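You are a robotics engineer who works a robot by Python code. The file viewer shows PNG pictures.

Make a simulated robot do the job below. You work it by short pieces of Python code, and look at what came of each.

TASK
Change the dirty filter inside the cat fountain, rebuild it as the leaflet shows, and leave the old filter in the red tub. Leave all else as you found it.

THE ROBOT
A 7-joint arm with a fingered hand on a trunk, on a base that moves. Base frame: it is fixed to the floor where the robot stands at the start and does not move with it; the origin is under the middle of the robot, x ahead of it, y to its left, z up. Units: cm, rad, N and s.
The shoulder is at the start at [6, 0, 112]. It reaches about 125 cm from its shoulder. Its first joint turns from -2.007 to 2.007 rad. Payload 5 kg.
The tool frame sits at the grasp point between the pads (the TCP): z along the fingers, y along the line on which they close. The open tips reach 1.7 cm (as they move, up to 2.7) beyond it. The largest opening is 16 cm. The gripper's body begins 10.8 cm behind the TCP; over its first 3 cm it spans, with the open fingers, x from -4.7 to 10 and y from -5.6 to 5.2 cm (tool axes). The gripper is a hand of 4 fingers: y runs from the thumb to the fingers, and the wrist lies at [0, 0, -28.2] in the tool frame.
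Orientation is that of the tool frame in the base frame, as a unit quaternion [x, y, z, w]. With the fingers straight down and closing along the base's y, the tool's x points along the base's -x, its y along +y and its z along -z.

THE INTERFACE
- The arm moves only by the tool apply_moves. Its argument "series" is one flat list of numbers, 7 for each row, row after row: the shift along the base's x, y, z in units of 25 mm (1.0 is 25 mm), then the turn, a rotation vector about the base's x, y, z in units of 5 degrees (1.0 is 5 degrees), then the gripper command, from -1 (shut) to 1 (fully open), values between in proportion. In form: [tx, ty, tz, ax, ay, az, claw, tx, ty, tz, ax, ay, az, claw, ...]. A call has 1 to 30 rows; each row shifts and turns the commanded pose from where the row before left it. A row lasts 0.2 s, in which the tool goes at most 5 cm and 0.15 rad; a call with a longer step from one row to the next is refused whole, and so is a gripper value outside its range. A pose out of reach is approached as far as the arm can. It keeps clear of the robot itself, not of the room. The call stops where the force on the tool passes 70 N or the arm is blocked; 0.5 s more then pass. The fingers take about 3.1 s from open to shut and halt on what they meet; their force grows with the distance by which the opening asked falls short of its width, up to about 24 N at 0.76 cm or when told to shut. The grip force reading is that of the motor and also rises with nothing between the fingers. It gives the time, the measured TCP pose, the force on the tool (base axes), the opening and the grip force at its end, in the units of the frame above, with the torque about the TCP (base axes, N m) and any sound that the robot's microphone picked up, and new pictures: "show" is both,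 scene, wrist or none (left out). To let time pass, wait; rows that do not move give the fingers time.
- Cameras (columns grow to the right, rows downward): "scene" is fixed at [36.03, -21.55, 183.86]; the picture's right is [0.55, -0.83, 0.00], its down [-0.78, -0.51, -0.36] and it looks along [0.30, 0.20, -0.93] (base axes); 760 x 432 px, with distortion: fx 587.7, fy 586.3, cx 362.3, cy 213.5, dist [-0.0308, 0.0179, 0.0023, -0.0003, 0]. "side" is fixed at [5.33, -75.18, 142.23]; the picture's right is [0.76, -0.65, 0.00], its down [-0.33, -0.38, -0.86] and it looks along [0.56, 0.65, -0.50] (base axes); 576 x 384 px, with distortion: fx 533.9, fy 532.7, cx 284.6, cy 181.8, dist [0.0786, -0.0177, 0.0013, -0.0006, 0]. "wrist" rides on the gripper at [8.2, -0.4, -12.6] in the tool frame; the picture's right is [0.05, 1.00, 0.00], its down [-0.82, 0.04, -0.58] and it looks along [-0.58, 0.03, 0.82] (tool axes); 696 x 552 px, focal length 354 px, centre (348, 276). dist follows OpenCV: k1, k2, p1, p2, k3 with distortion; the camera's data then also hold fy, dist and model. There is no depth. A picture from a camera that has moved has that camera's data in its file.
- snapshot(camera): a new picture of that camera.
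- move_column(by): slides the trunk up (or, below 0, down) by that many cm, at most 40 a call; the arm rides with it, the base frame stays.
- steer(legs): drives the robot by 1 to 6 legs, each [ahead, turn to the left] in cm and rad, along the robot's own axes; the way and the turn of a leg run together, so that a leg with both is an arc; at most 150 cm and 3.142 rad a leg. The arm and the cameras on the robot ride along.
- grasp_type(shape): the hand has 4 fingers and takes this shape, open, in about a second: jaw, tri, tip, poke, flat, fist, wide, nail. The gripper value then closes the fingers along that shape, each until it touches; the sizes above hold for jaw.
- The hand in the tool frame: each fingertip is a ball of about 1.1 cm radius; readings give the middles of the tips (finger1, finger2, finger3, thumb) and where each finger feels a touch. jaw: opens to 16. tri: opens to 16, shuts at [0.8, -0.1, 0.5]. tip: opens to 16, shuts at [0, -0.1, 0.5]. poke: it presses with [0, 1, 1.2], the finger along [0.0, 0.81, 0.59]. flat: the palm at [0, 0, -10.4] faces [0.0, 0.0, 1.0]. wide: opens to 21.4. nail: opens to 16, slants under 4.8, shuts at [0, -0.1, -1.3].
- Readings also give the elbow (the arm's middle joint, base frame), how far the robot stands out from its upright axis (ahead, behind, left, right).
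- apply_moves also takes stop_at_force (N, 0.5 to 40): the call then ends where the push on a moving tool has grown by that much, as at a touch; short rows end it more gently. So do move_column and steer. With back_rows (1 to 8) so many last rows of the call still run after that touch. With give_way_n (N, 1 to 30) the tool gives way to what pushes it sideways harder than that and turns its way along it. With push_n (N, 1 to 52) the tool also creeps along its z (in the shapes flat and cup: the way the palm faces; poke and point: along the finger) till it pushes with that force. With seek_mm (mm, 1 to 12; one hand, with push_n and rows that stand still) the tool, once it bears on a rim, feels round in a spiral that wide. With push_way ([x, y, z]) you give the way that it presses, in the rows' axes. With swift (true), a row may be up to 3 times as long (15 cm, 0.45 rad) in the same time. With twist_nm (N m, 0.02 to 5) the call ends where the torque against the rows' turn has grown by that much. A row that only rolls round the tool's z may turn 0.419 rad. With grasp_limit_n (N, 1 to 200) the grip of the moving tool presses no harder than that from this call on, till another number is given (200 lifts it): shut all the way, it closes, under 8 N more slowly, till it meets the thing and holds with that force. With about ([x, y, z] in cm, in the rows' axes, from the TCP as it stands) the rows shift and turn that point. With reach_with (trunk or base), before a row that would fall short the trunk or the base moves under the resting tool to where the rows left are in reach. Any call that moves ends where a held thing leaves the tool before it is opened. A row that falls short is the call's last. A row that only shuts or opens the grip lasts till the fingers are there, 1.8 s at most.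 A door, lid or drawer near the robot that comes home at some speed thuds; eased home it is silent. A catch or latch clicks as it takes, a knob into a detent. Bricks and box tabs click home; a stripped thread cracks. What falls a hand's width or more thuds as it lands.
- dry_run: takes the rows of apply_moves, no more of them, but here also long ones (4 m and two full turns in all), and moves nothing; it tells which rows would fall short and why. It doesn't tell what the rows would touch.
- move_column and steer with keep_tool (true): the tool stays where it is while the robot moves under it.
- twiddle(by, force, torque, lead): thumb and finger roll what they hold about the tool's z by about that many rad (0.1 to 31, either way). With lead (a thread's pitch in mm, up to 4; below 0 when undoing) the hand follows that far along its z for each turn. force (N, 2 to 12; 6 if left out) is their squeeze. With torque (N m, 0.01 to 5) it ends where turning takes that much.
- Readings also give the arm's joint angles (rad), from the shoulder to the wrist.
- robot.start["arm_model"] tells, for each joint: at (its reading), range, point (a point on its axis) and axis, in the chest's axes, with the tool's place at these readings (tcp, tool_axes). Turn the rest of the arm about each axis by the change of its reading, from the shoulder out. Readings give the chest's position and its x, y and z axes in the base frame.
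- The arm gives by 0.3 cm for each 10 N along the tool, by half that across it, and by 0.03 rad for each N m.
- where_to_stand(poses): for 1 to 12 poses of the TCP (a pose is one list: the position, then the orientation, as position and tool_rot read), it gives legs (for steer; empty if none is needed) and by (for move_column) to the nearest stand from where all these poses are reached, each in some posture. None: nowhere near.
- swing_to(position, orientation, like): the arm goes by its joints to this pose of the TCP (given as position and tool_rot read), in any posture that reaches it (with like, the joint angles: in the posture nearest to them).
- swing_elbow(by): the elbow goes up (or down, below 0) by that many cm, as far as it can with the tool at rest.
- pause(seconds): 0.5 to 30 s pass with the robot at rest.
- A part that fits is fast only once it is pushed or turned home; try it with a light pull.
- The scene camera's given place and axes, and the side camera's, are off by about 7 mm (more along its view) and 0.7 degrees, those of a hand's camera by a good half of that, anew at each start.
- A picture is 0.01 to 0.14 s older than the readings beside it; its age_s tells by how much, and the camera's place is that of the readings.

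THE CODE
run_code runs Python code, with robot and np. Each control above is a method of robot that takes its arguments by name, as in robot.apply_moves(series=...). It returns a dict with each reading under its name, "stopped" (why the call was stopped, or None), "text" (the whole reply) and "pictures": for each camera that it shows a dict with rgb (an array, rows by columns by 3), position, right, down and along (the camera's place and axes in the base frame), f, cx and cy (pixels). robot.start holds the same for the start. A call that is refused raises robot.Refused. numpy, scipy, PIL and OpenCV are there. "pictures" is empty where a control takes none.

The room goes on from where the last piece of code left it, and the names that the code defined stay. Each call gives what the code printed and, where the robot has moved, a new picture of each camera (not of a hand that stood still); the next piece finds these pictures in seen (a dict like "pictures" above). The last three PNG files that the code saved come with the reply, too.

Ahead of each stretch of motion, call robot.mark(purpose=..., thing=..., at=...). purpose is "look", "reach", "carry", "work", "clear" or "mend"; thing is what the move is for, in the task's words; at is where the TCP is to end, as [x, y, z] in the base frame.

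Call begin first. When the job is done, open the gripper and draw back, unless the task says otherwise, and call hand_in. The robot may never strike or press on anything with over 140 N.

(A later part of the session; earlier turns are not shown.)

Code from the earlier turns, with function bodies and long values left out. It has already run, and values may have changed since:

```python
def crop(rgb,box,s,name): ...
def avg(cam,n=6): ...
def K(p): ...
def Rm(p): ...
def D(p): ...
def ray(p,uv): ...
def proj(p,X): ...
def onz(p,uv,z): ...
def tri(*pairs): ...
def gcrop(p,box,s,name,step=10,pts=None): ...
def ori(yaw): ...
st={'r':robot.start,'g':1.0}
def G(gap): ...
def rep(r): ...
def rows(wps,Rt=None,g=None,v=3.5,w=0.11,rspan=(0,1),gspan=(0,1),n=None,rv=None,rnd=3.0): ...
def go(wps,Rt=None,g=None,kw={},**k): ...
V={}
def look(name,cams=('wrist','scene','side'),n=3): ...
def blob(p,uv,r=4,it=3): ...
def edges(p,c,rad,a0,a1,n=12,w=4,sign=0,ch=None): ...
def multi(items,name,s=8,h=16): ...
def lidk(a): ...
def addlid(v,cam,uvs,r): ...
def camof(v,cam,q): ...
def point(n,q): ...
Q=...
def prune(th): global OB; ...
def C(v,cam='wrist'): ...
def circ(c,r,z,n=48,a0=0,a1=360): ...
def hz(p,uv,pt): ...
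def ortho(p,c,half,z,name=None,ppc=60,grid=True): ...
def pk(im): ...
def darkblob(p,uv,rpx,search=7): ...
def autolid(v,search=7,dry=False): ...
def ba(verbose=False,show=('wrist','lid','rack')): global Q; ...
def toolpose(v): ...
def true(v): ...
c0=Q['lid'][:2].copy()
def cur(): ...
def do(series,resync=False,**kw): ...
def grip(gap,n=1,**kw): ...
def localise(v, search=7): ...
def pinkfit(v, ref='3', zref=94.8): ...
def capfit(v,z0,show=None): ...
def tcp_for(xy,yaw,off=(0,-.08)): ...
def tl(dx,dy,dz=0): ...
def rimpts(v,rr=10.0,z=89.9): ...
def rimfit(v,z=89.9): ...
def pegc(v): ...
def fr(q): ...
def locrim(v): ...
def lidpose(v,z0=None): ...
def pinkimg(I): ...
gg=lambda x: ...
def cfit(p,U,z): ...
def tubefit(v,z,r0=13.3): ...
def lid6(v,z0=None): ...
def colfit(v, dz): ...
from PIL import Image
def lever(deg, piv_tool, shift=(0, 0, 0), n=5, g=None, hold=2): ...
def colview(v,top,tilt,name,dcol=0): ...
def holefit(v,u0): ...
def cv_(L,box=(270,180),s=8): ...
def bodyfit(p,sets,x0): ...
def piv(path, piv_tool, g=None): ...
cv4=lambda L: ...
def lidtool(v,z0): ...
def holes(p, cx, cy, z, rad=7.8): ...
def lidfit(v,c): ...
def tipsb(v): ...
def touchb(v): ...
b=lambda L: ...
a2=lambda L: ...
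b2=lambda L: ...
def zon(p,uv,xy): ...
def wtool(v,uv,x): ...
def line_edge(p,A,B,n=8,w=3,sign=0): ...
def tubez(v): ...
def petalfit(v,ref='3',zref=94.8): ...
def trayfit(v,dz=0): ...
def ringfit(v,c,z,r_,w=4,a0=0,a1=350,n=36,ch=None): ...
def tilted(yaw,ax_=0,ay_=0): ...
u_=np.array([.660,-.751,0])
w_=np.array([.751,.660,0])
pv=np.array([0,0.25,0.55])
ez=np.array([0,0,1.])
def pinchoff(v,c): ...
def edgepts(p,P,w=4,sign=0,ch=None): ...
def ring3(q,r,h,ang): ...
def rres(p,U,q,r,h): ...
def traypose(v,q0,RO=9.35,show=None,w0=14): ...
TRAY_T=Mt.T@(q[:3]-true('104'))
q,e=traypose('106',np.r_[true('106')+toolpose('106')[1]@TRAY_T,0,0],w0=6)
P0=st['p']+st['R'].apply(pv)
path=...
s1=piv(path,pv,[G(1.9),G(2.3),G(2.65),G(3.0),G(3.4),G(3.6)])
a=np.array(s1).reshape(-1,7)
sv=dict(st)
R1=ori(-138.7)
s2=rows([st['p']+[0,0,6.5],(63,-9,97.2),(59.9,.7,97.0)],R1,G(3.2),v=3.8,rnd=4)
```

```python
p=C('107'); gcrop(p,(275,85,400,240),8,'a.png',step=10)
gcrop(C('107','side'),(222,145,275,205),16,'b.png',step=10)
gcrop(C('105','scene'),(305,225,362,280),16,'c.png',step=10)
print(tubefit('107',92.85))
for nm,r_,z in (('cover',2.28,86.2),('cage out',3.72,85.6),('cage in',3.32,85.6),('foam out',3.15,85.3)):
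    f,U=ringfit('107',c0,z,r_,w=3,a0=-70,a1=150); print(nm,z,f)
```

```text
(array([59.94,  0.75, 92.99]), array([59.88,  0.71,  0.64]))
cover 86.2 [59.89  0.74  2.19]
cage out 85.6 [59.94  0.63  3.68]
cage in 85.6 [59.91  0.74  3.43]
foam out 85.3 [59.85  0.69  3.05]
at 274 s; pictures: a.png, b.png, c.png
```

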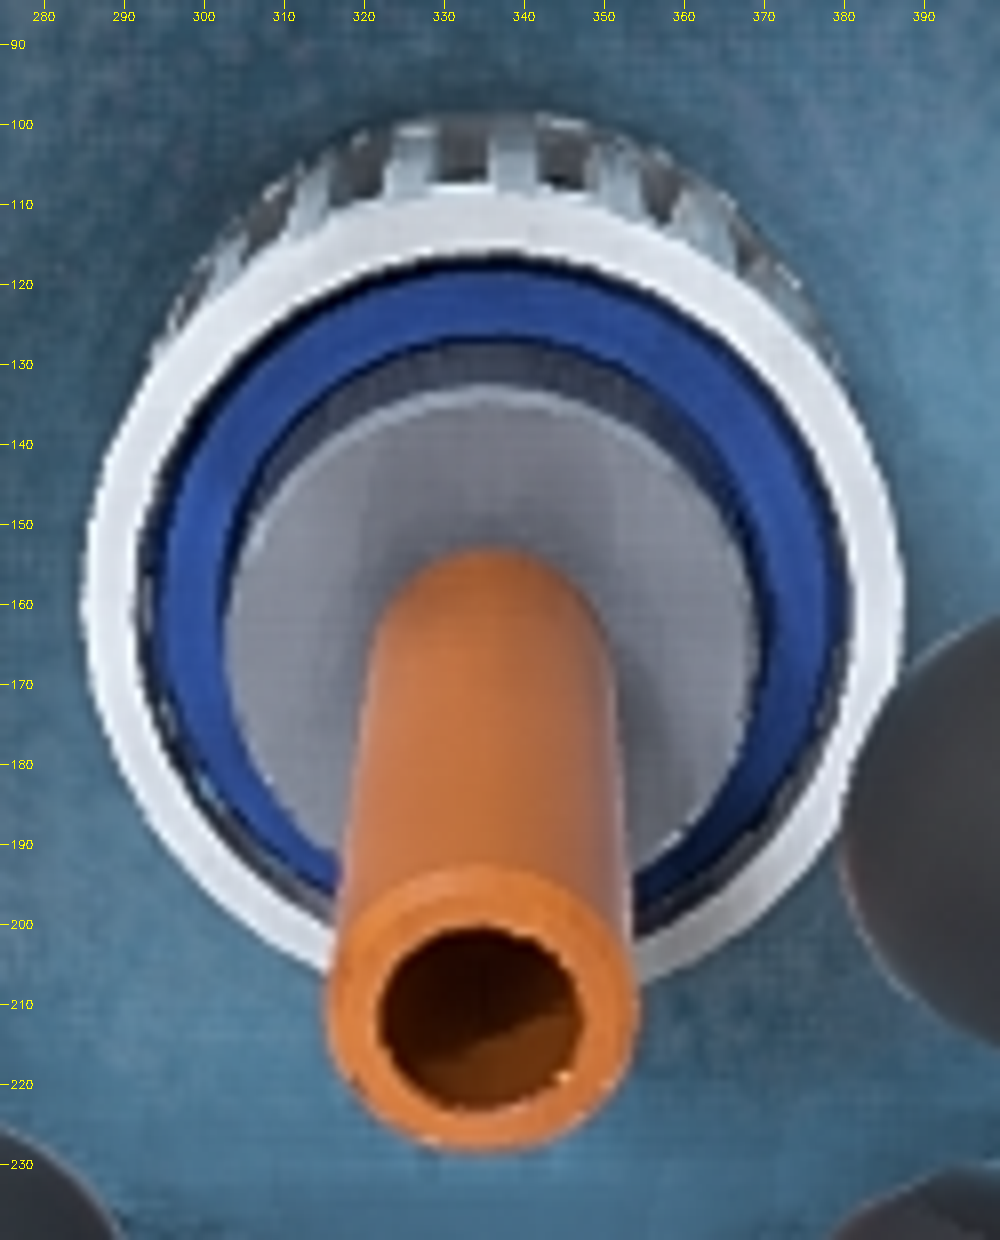

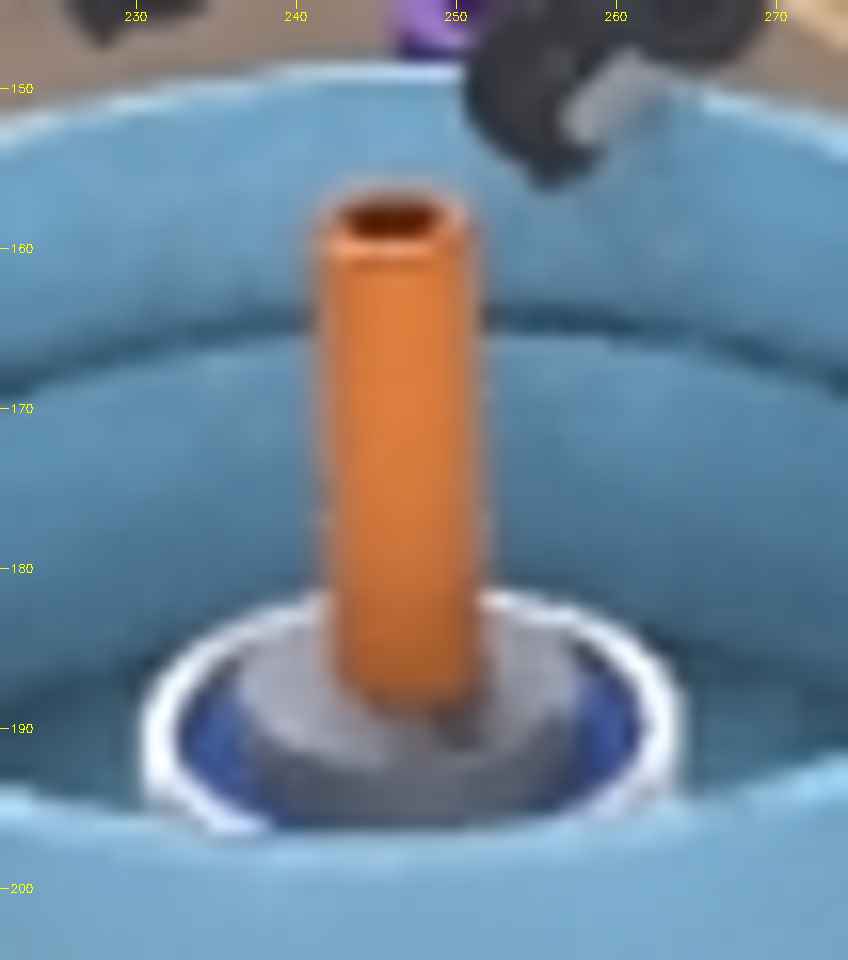

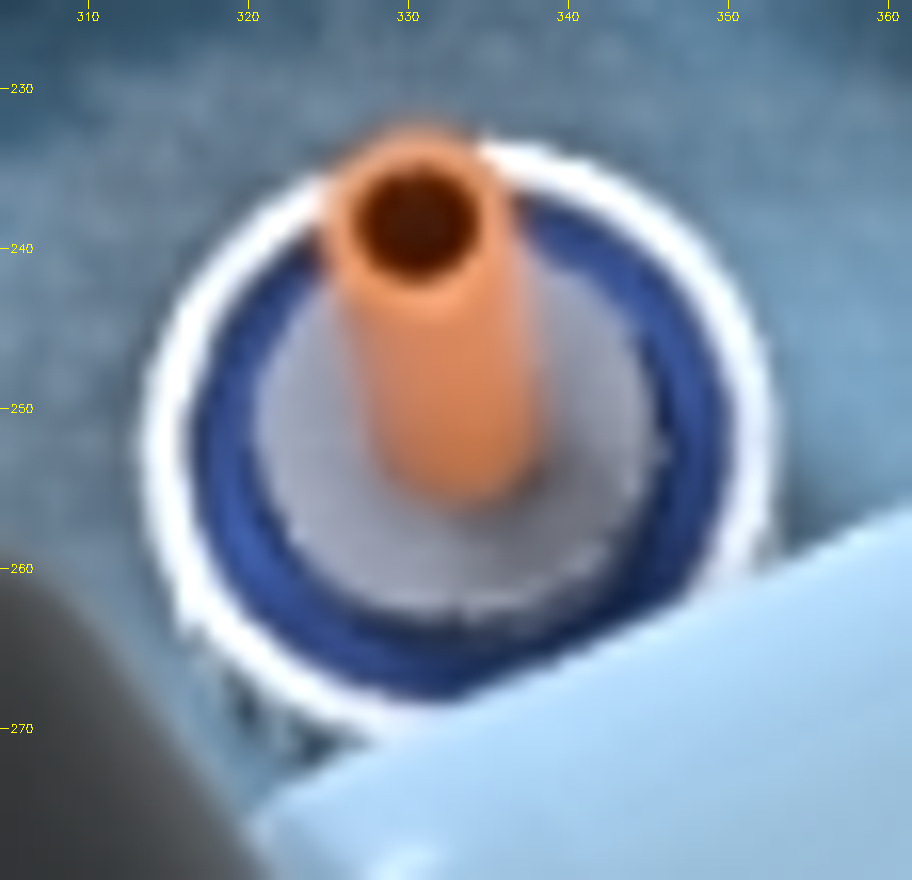

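```python
st['p']=true('107')
go([(59.9,.72,94.5),(59.9,.72,88.9)],None,G(2.25),n=11,gspan=(.2,.9),rnd=1)
look('108'); print(locrim('108'),st['p']); print(tipsb('108'),touchb('108'))
Image.fromarray(V['108']['wrist']['rgb']).resize((1392,1104),Image.BICUBIC).save('w.png')
t=tipsb('108'); print(pinchoff('108',c0[:2]))
```

```text
t 276.3 pos [59.88, 0.95, 88.81] rot [  -0.3    -0.3  -138.78] F [0.1, -0.3, -0.4] T [0.0, 0.0, 0.02] gap 2.24 gf 0.0 stop None
    fingertips: [[3.09, 2.24, 0.6], [-0.04, 2.24, 0.67], [-2.98, 2.08, 0.56], [-0.02, -2.45, 0.38]]
    joints allow a turn about the tool's z of: [3.142, -4.887]
    est [59.9   0.72 88.9 ] read-est [-0.02  0.23 -0.09]
[59.81  0.84 88.91] [59.9   0.72 88.9 ]
[[63.61  1.18 88.3 ]
 [61.25 -0.88 88.25]
 [58.93 -2.69 88.37]
 [58.18  2.67 88.53]] []
[array([ 2.09, -0.03]), array([-2.6, -0. ])]
at 276 s; pictures: scene, wrist, side, w.png
```

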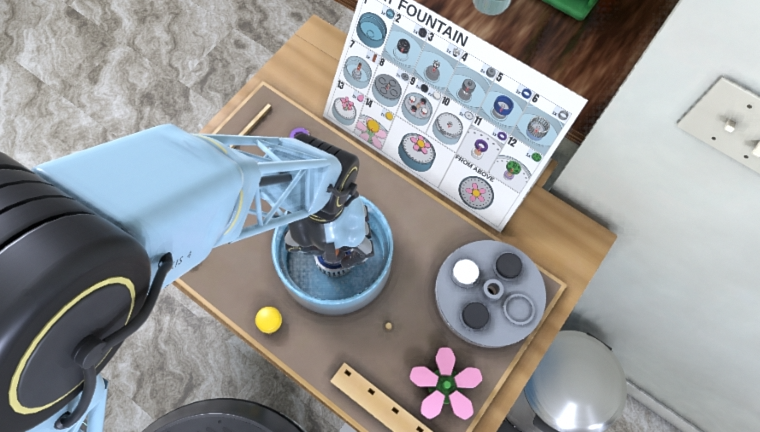

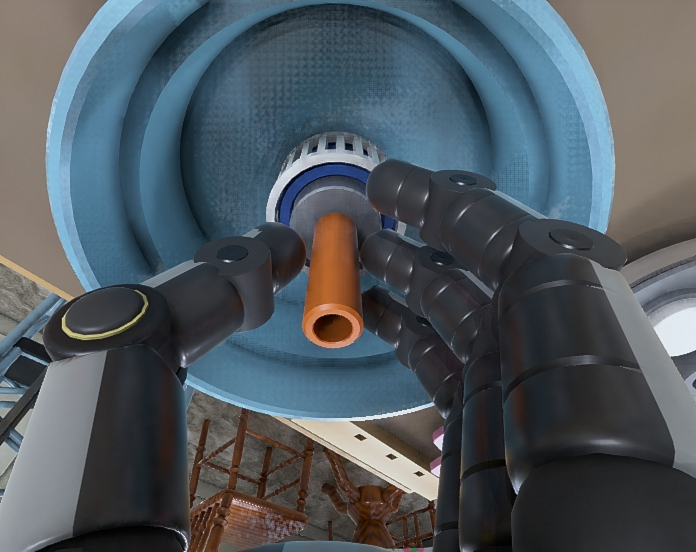

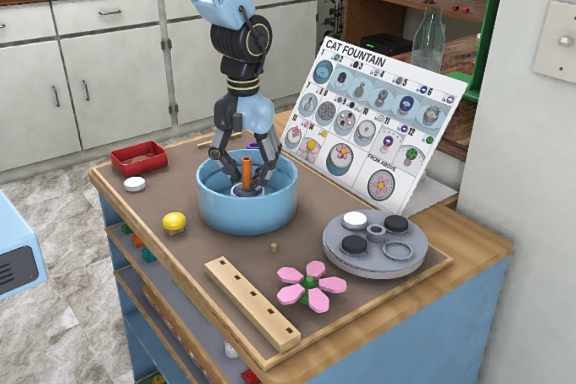

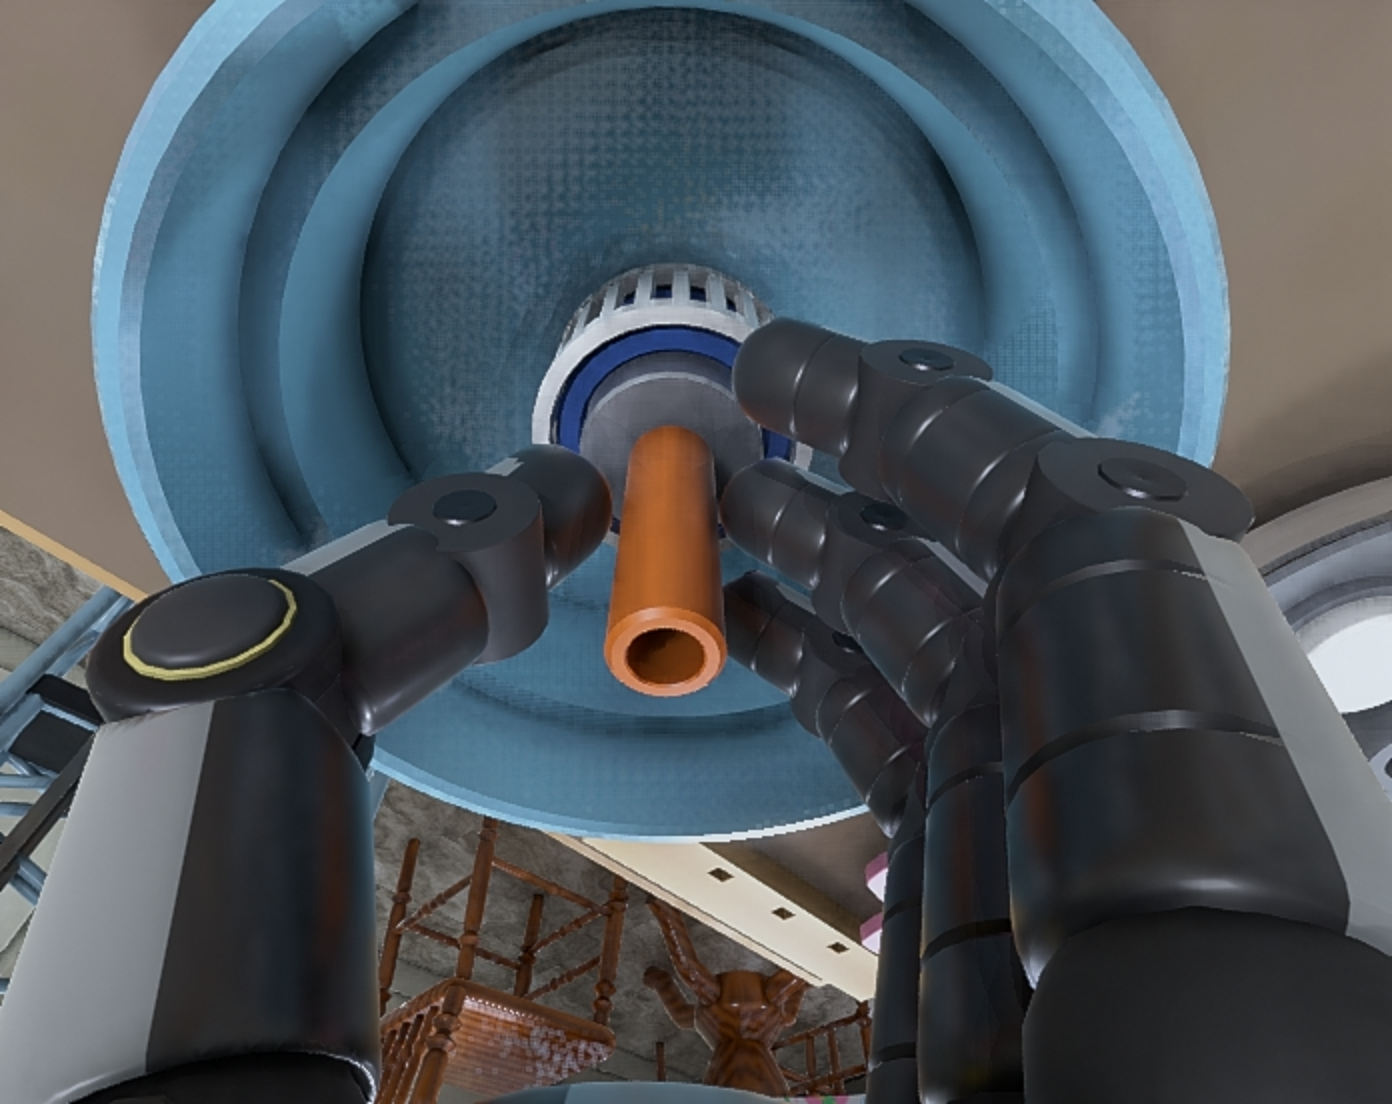

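```python
st['p']=true('108')
robot.mark(purpose='mend',thing='pump cover',at=[59.9,0.73,87.9])
s=[*((.15*u_-.2*ez)/2.5),0,0,0,G(1.9)]+[0,0,-.2/2.5,0,0,0,G(1.85)]*8
do(s,stop_at_force=15)
look('109'); print(locrim('109'),st['p']); print(tipsb('109'),touchb('109'))
Image.fromarray(V['109']['wrist']['rgb']).resize((1392,1104),Image.BICUBIC).save('w.png')
print(tubefit('109',92.85))
```

```text
t 278.9 pos [60.15, 0.76, 87.79] rot [   0.     -0.44 -138.78] F [0.2, -0.4, 4.9] T [-0.06, -0.07, 0.01] gap 1.84 gf 1.3 stop stopped in row 9: the force on the tool changed by as much as was asked; the commanded pose now lies on the row's line, as far along as the tool got
    fingertips: [[3.0, 1.96, 0.64], [0.06, 1.81, 0.61], [-3.03, 1.87, 0.68], [0.0, -2.29, 0.43]]
    touch: [-, [0.2, 1.53, 1.6], -, [-0.15, -1.08, 0.43]]
    joints allow a turn about the tool's z of: [3.142, -4.887]
    heard: snap
    stopped in row 9: the force on the tool changed by as much as was asked; the commanded pose now lies on the row's line, as far along as the tool got
    est [60.15  0.76 87.79] read-est [0. 0. 0.]
[60.01  0.71 87.83] [60.15  0.76 87.79]
[[63.56  1.2  87.19]
 [61.25 -0.62 87.22]
 [58.96 -2.7  87.17]
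 [58.5   2.43 87.38]] [None, array([61.17, -0.32, 86.23]), None, array([59.19,  1.42, 87.39])]
(array([60.41,  1.49, 93.43]), array([59.93,  1.11,  0.67]))
at 279 s; pictures: scene, wrist, side, w.png
```

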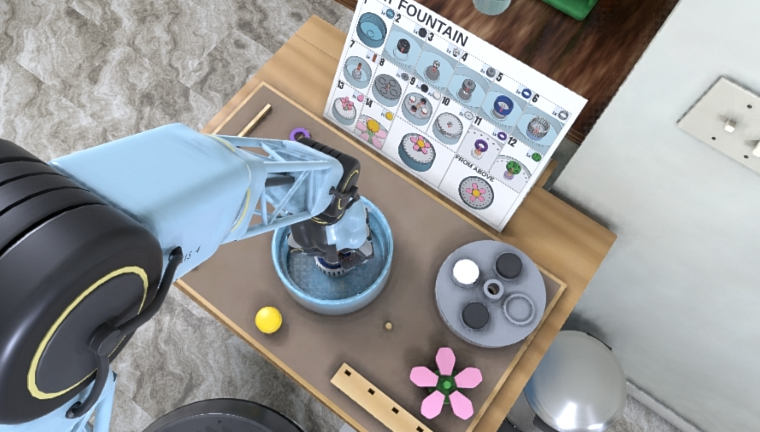

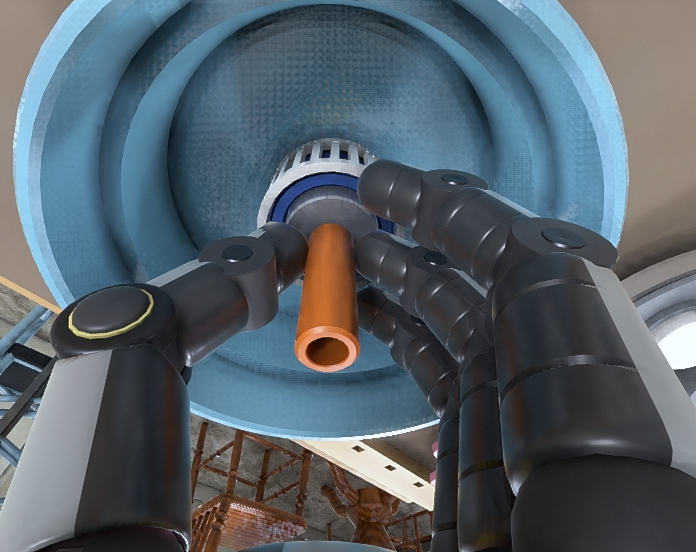

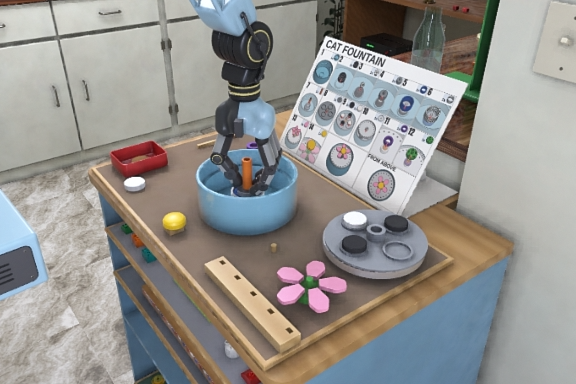

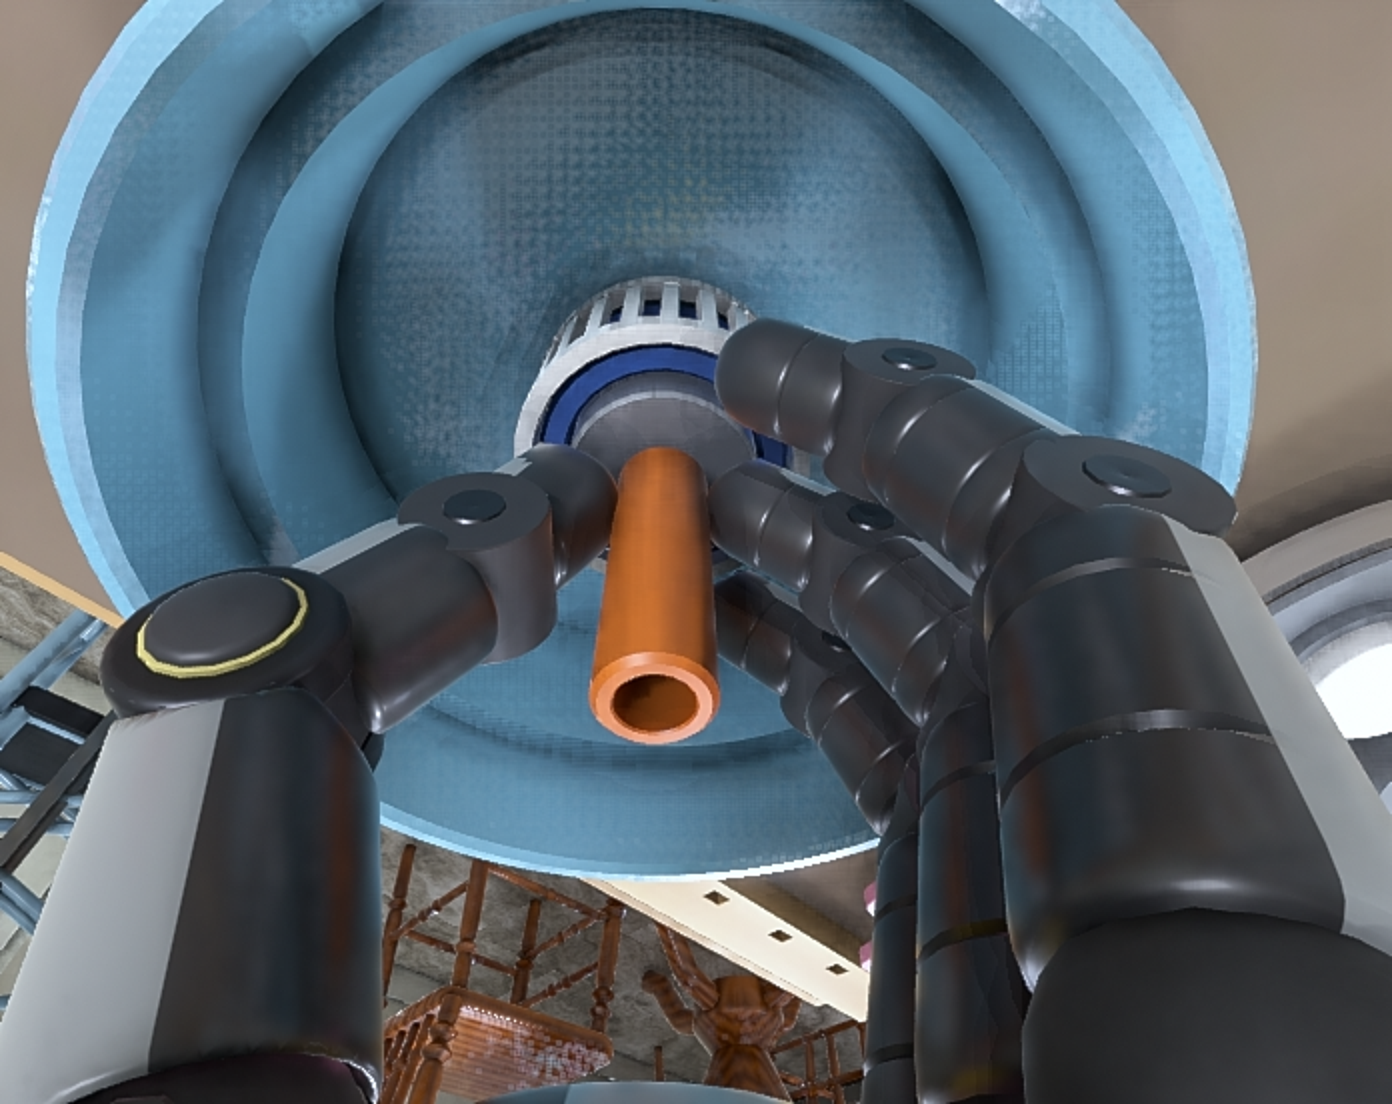

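```python
robot.mark(purpose='work',thing='pump cover (light pull)',at=[59.95,0.73,88.8])
s=[*((-.06*u_-.05*w_+.3*ez)/2.5),0,0,0,G(1.85)]+[0,0,.2/2.5,0,0,0,G(1.85)]*4+[0,0,0,0,0,0,G(1.85)]*2
do(s)
look('110'); print(locrim('110'),st['p']); print(tipsb('110'),touchb('110'))
ims=[]
for v in ['108','109','110']:
    p=C(v,'side'); u=proj(p,[c0[0],c0[1],92.85])[0]
    box=(int(u[0])-22,int(u[1])-18,int(u[0])+22,int(u[1])+42)
    gcrop(p,box,9,'a.png',step=0,pts=np.r_[proj(p,circ(c0,1.0,92.85,13))]); ims.append(np.array(Image.open('a.png')))
Image.fromarray(np.hstack(ims)).save('a.png')
p=C('110'); gcrop(p,(250,110,420,400),4,'b.png',step=0,pts=np.r_[proj(p,circ(c0,1.0,92.85,25)),proj(p,circ(c0,2.19,86.2,25))])
```

```text
t 280.3 pos [60.03, 0.78, 88.7] rot [  -0.44   -0.3  -138.78] F [-0.8, 0.5, -1.2] T [0.01, 0.02, -0.01] gap 1.67 gf 0.5 stop None
    mean force: [-0.35, 0.57, -0.1]
    fingertips: [[2.98, 2.0, 0.78], [0.0, 1.98, 0.68], [-3.03, 1.87, 0.68], [0.0, -2.29, 0.43]]
    touch: [-, -, -, [-0.1, -1.01, 0.42]]
    joints allow a turn about the tool's z of: [3.142, -4.887]
    est [60.07  0.77 88.89] read-est [-0.04  0.01 -0.19]
[59.91  0.74 88.71] [60.07  0.77 88.89]
[[63.47  1.19 87.92]
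 [61.22 -0.76 88.04]
 [58.87 -2.67 88.06]
 [58.4   2.45 88.28]] [None, None, None, array([59.17,  1.43, 88.29])]
at 280 s; pictures: scene, wrist, side, a.png, b.png
```

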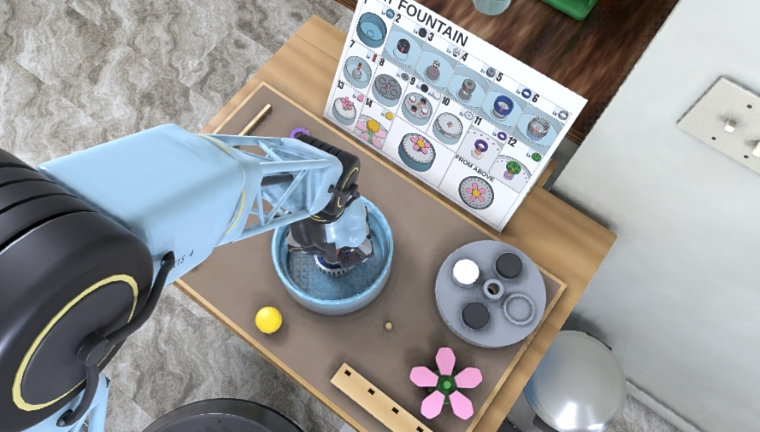

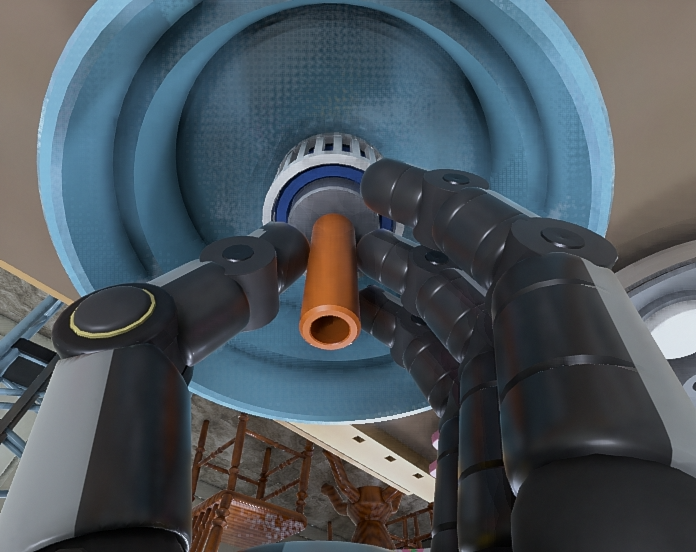

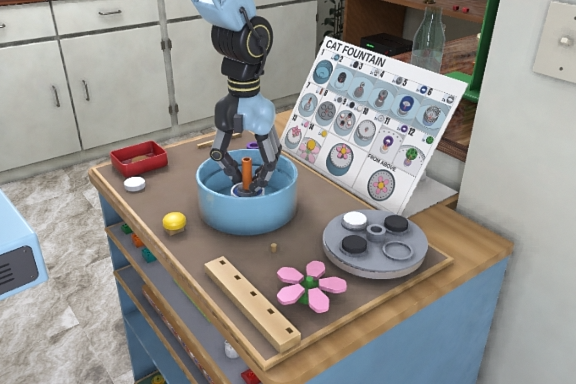

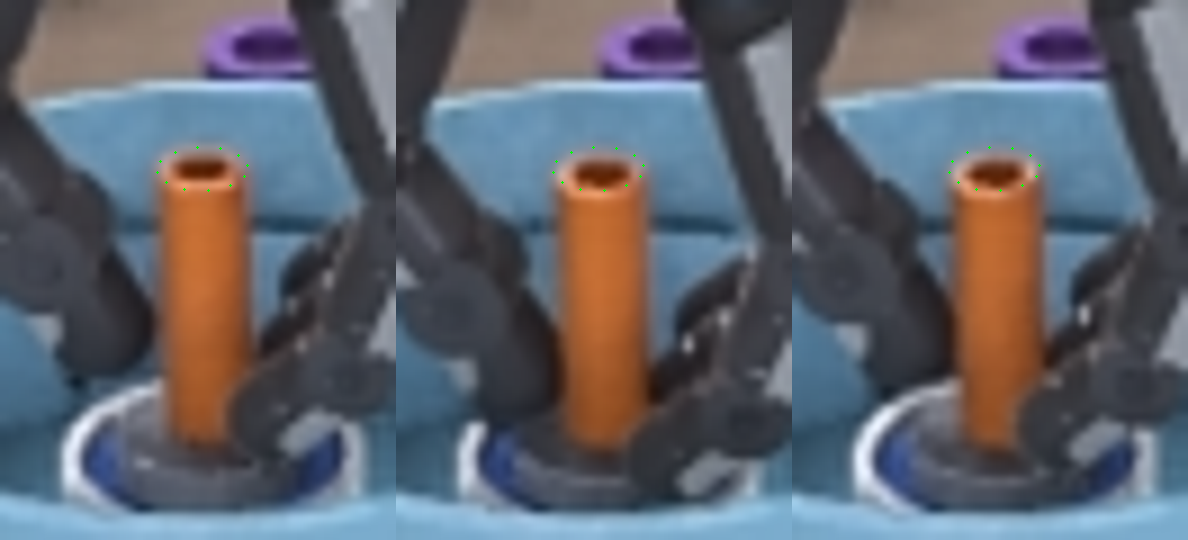

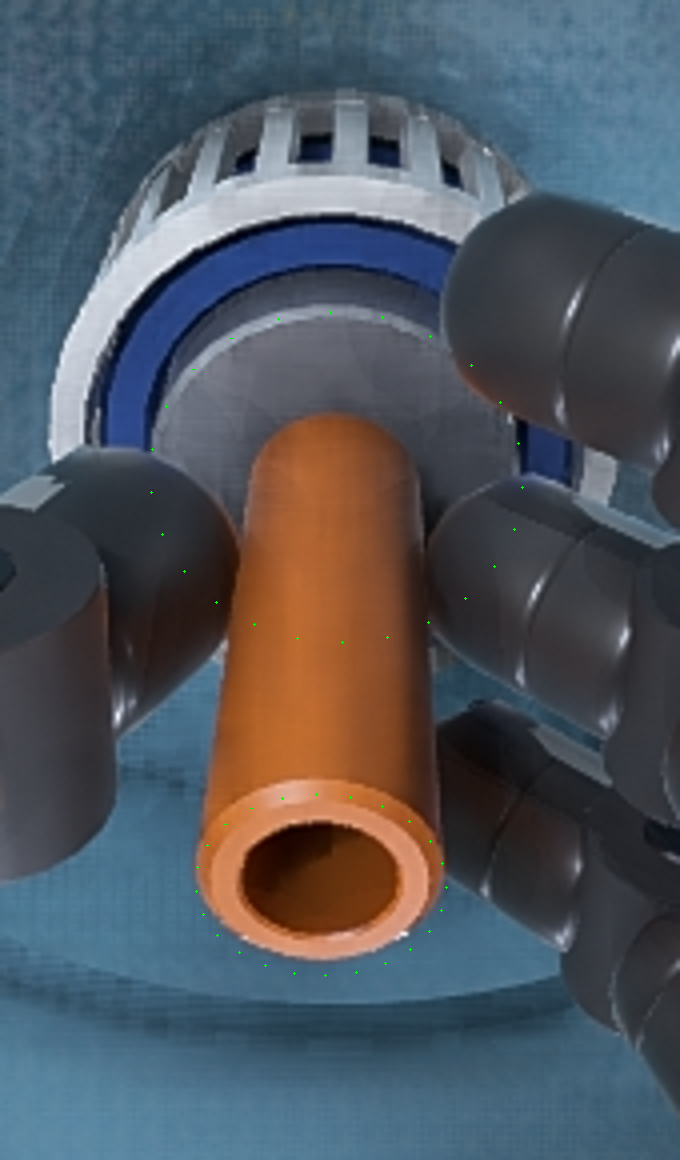

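```python
s=[0,0,.1/2.5,0,0,0,G(1.45)]+[0,0,.2/2.5,0,0,0,G(1.45)]*3+[0,0,0,0,0,0,G(1.45)]*2
do(s,stop_at_force=2.5)
look('111'); print(locrim('111'),st['p']); print(tipsb('111'),touchb('111'))
ims=[]
for v in ['108','110','111']:
    p=C(v,'side'); u=proj(p,[c0[0],c0[1],92.85])[0]
    box=(int(u[0])-22,int(u[1])-18,int(u[0])+22,int(u[1])+42)
    gcrop(p,box,9,'a.png',step=0,pts=np.r_[proj(p,circ(c0,1.0,92.85,13))]); ims.append(np.array(Image.open('a.png')))
Image.fromarray(np.hstack(ims)).save('a.png')
```

```text
t 281.4 pos [59.9, 0.79, 88.8] rot [   0.     -0.3  -138.89] F [-1.2, 1.2, -0.4] T [-0.02, -0.04, -0.02] gap 1.6 gf 6.7 stop stopped in row 3: the force on the tool changed by as much as was asked; the commanded pose now lies on the row's line, as far along as the tool got
    fingertips: [[3.02, 1.59, 0.51], [-0.01, 1.79, 0.73], [-3.01, 1.49, 0.5], [0.0, -1.93, 0.25]]
    touch: [-, [0.1, 1.14, 0.63], -, [-0.12, -0.82, 0.39]]
    joints allow a turn about the tool's z of: [3.142, -4.887]
    stopped in row 3: the force on the tool changed by as much as was asked; the commanded pose now lies on the row's line, as far along as the tool got
    est [59.9   0.79 88.8 ] read-est [0. 0. 0.]
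[59.86  0.81 88.83] [59.9   0.79 88.8 ]
[[63.18  1.6  88.32]
 [61.03 -0.54 88.11]
 [58.57 -2.29 88.34]
 [58.59  2.27 88.58]] [None, array([60.68,  0.02, 88.2 ]), None, array([59.23,  1.35, 88.44])]
at 281 s; pictures: scene, wrist, side, a.png
```

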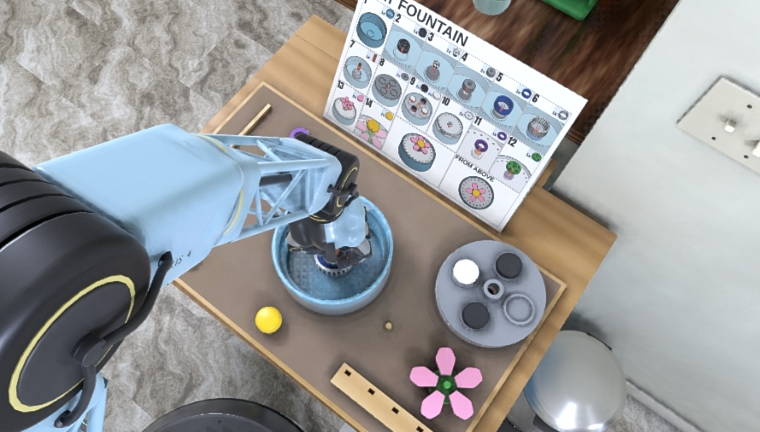

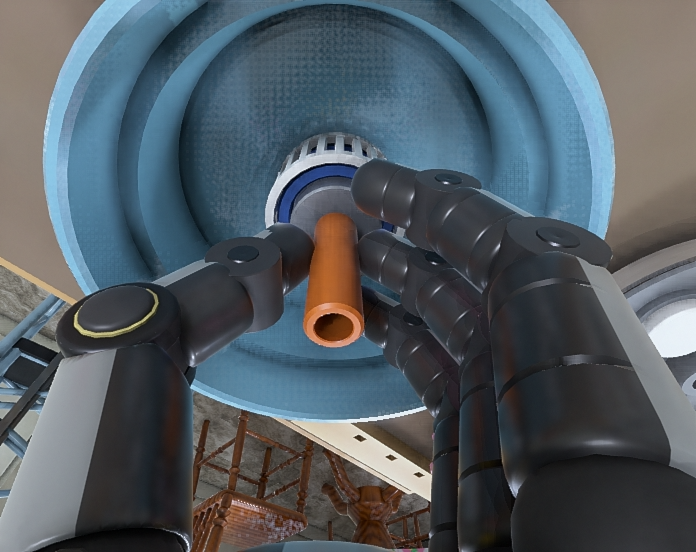

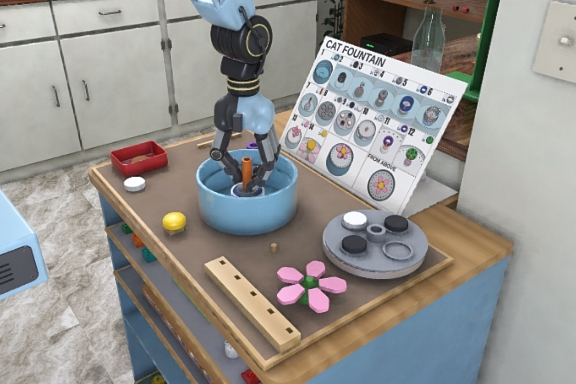

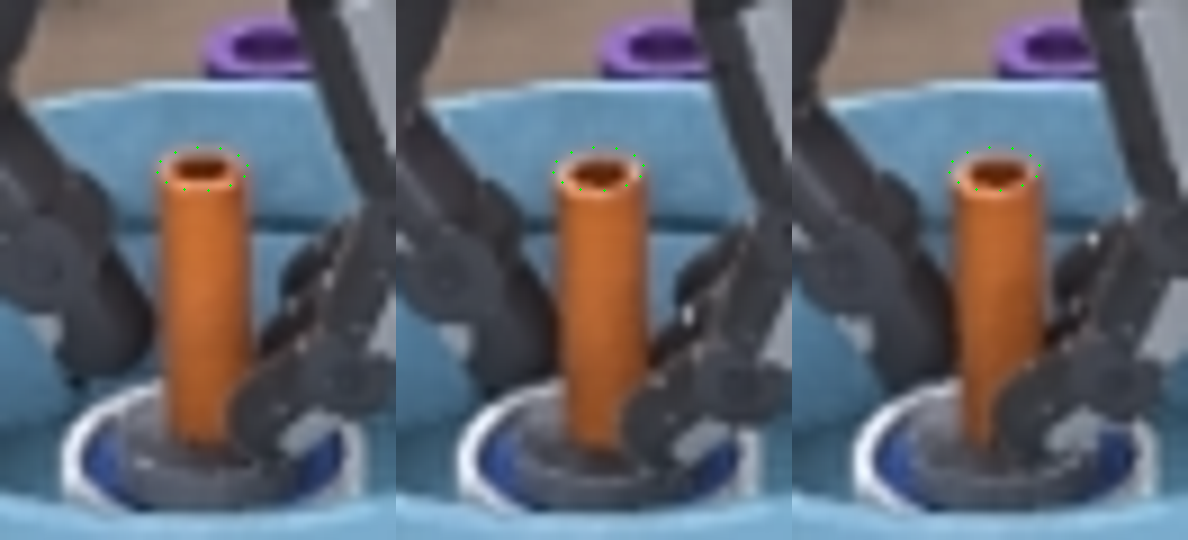

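```python
TP0=np.array([69.2,-25.7]); RT=tilted(-138.7,4,-7)
off=RT.apply([0.0,0.06,0.55]); PT=np.r_[TP0-off[:2],87.6]
robot.mark(purpose='reach',thing='filter tray',at=[float(PT[0]),float(PT[1]),86.5])
s1=[0,0,.1/2.5,0,0,0,G(2.3),0,0,.4/2.5,0,0,0,G(3.0)]
sv=dict(st); st['p']=st['p']+.5*ez; st['g']=G(3.0)
s2=rows([(59.95,.7,97.5),(67,-20,95.5),(PT[0],PT[1],91.5),PT],RT,G(4.0),v=3.8,rnd=2.5,rspan=(.25,.9),gspan=(0,.15))
st.update(sv); print(len(s1+s2)//7)
do(s1+s2)
look('112'); Q['v112']=np.zeros(6); print(true('112'),st['p']); print(tipsb('112'))
q,e=traypose('112',[69.2,-25.7,84.0,0,0],w0=10,show='w.png'); print(q,e)
```

```text
17
t 285.2 pos [69.0, -25.65, 87.6] rot [  10.23   -1.48 -138.53] F [0.1, -0.1, -0.3] T [-0.01, 0.01, 0.0] gap 4.05 gf 0.0 stop None
    fingertips: [[2.99, 2.98, 0.58], [-0.01, 3.16, 0.61], [-2.99, 2.93, 0.72], [0.04, -3.35, 0.31]]
    joints allow a turn about the tool's z of: [3.491, -4.363]
    est [ 69.09 -25.67  87.6 ] read-est [-0.09  0.02  0.  ]
[ 68.96 -25.61  87.62] [ 69.09 -25.67  87.6 ]
[[ 73.21 -25.88  87.61]
 [ 71.1  -27.98  87.23]
 [ 68.75 -29.77  86.74]
 [ 66.84 -23.06  87.09]]
[ 69.08 -25.66  84.11  -0.71  -0.37] 0.01183391032074077
at 285 s; pictures: scene, wrist, side, w.png
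```

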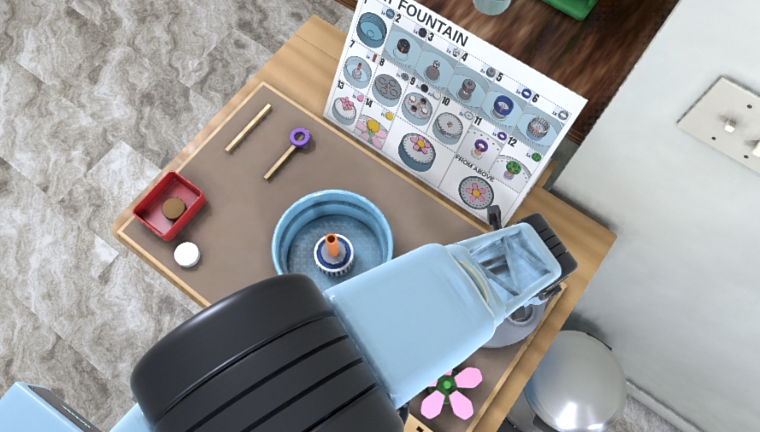

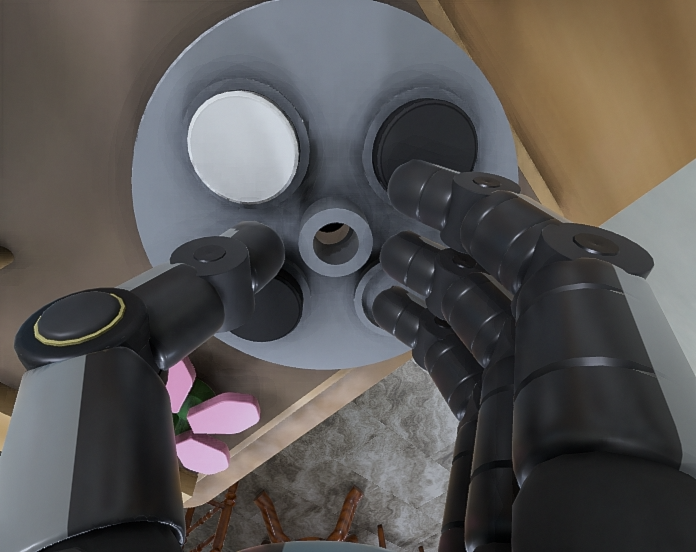

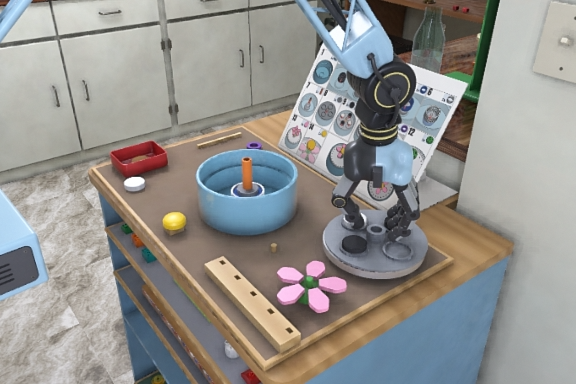

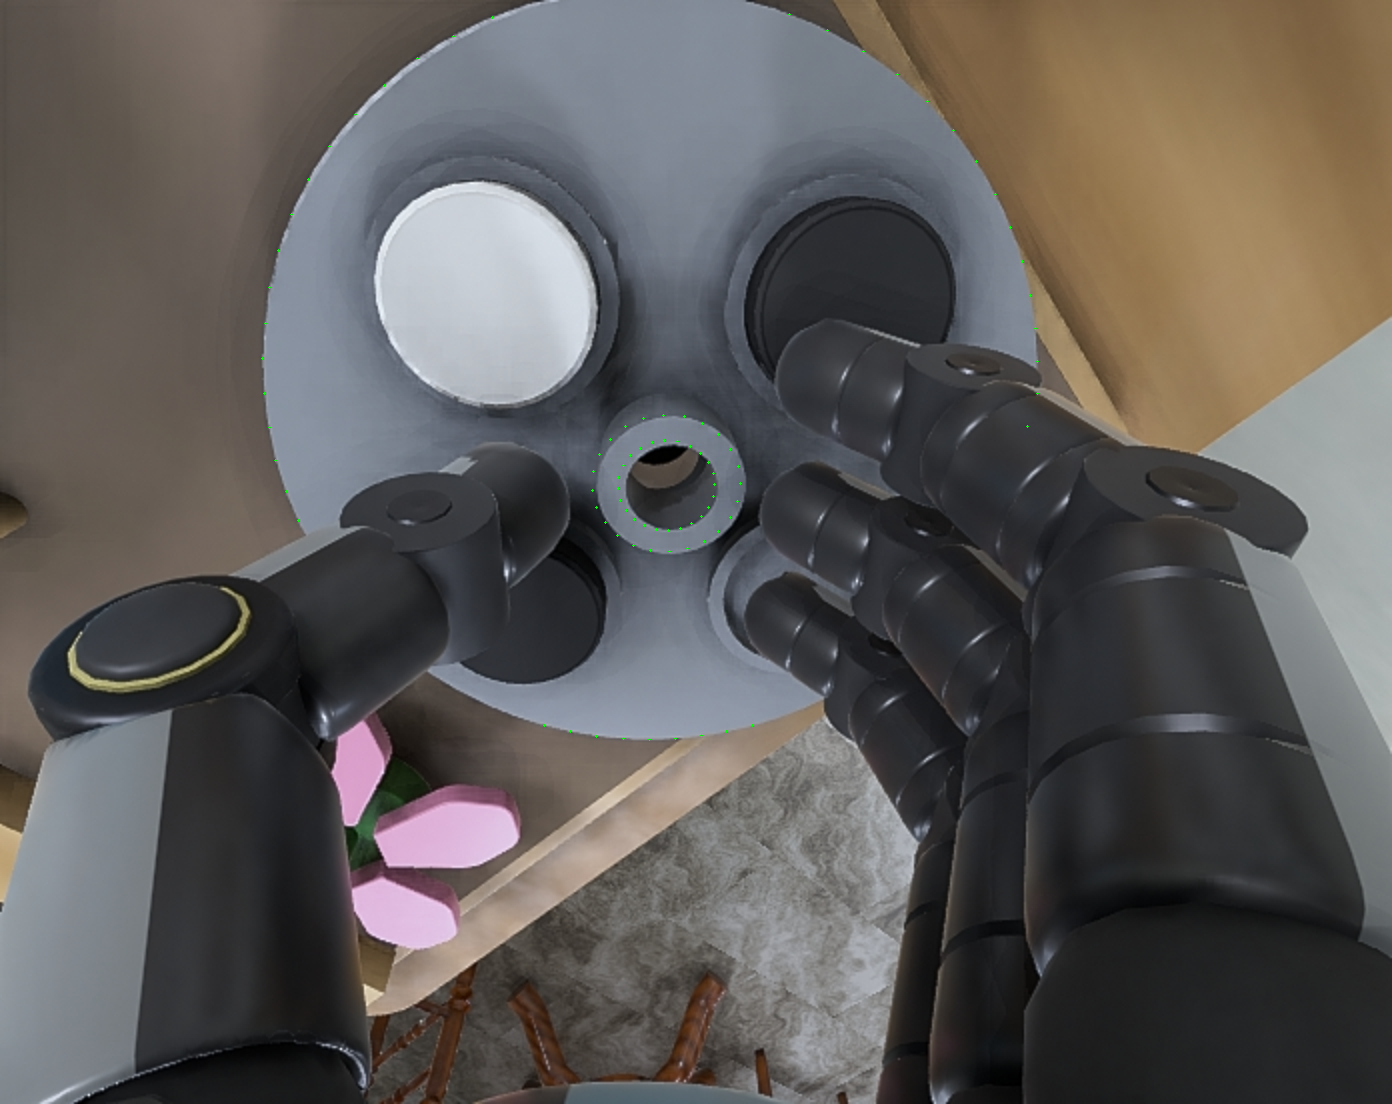

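```python
st['p']=true('112'); P0=st['p']+st['R'].apply(pv); z0=st['p'][2]
def pp(du,dw,z,ay): return (P0+du*u_+dw*w_+(z-z0)*ez,tilted(-138.7,4,ay))
path=[pp(.05,-.05,87.15,-7),pp(.08,-.08,86.8,-7),pp(0,-.08,86.68,-6.6),pp(-.12,-.08,86.58,-6.2),pp(-.24,-.08,86.46,-6),pp(-.32,-.08,86.34,-5.8)]
do(piv(path,pv,[G(3.8),G(3.4),G(2.9),G(2.5),G(2.15),G(1.8)]))
look('113'); Q['v113']=np.zeros(6); print(true('113'),st['p']); print(tipsb('113'),touchb('113'))
q,e=traypose('113',q,w0=8,show='w.png'); print(q,e,pinchoff('113',q[:2]))
```

```text
t 286.9 pos [68.99, -25.45, 86.63] rot [   9.04   -2.52 -138.47] F [0.6, -0.6, 5.7] T [-0.04, -0.17, -0.02] gap 2.98 gf 5.0 stop None
    fingertips: [[3.08, 2.41, 0.5], [0.02, 2.79, 0.61], [-3.02, 2.21, 0.63], [-0.01, -2.42, 0.31]]
    touch: [[2.89, 2.27, 1.81], [-0.02, 2.0, 1.01], -, [0.06, -1.28, 0.68]]
    joints allow a turn about the tool's z of: [3.491, -4.363]
    est [ 68.69 -25.42  86.34] read-est [ 0.3  -0.03  0.29]
[ 68.95 -25.47  86.64] [ 68.69 -25.42  86.34]
[[ 72.88 -25.25  86.64]
 [ 70.87 -27.55  86.24]
 [ 68.22 -29.12  85.87]
 [ 67.4  -23.66  86.15]] [array([ 72.82, -25.26,  85.31]), array([ 70.37, -26.98,  85.78]), None, array([ 68.24, -24.46,  85.87])]
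[ 69.22 -25.55  84.1   -1.44   1.11] 0.010716588099112911 [array([ 2.59, -0.09]), array([-2.63, -0.12])]
at 287 s; pictures: scene, wrist, side, w.png
```

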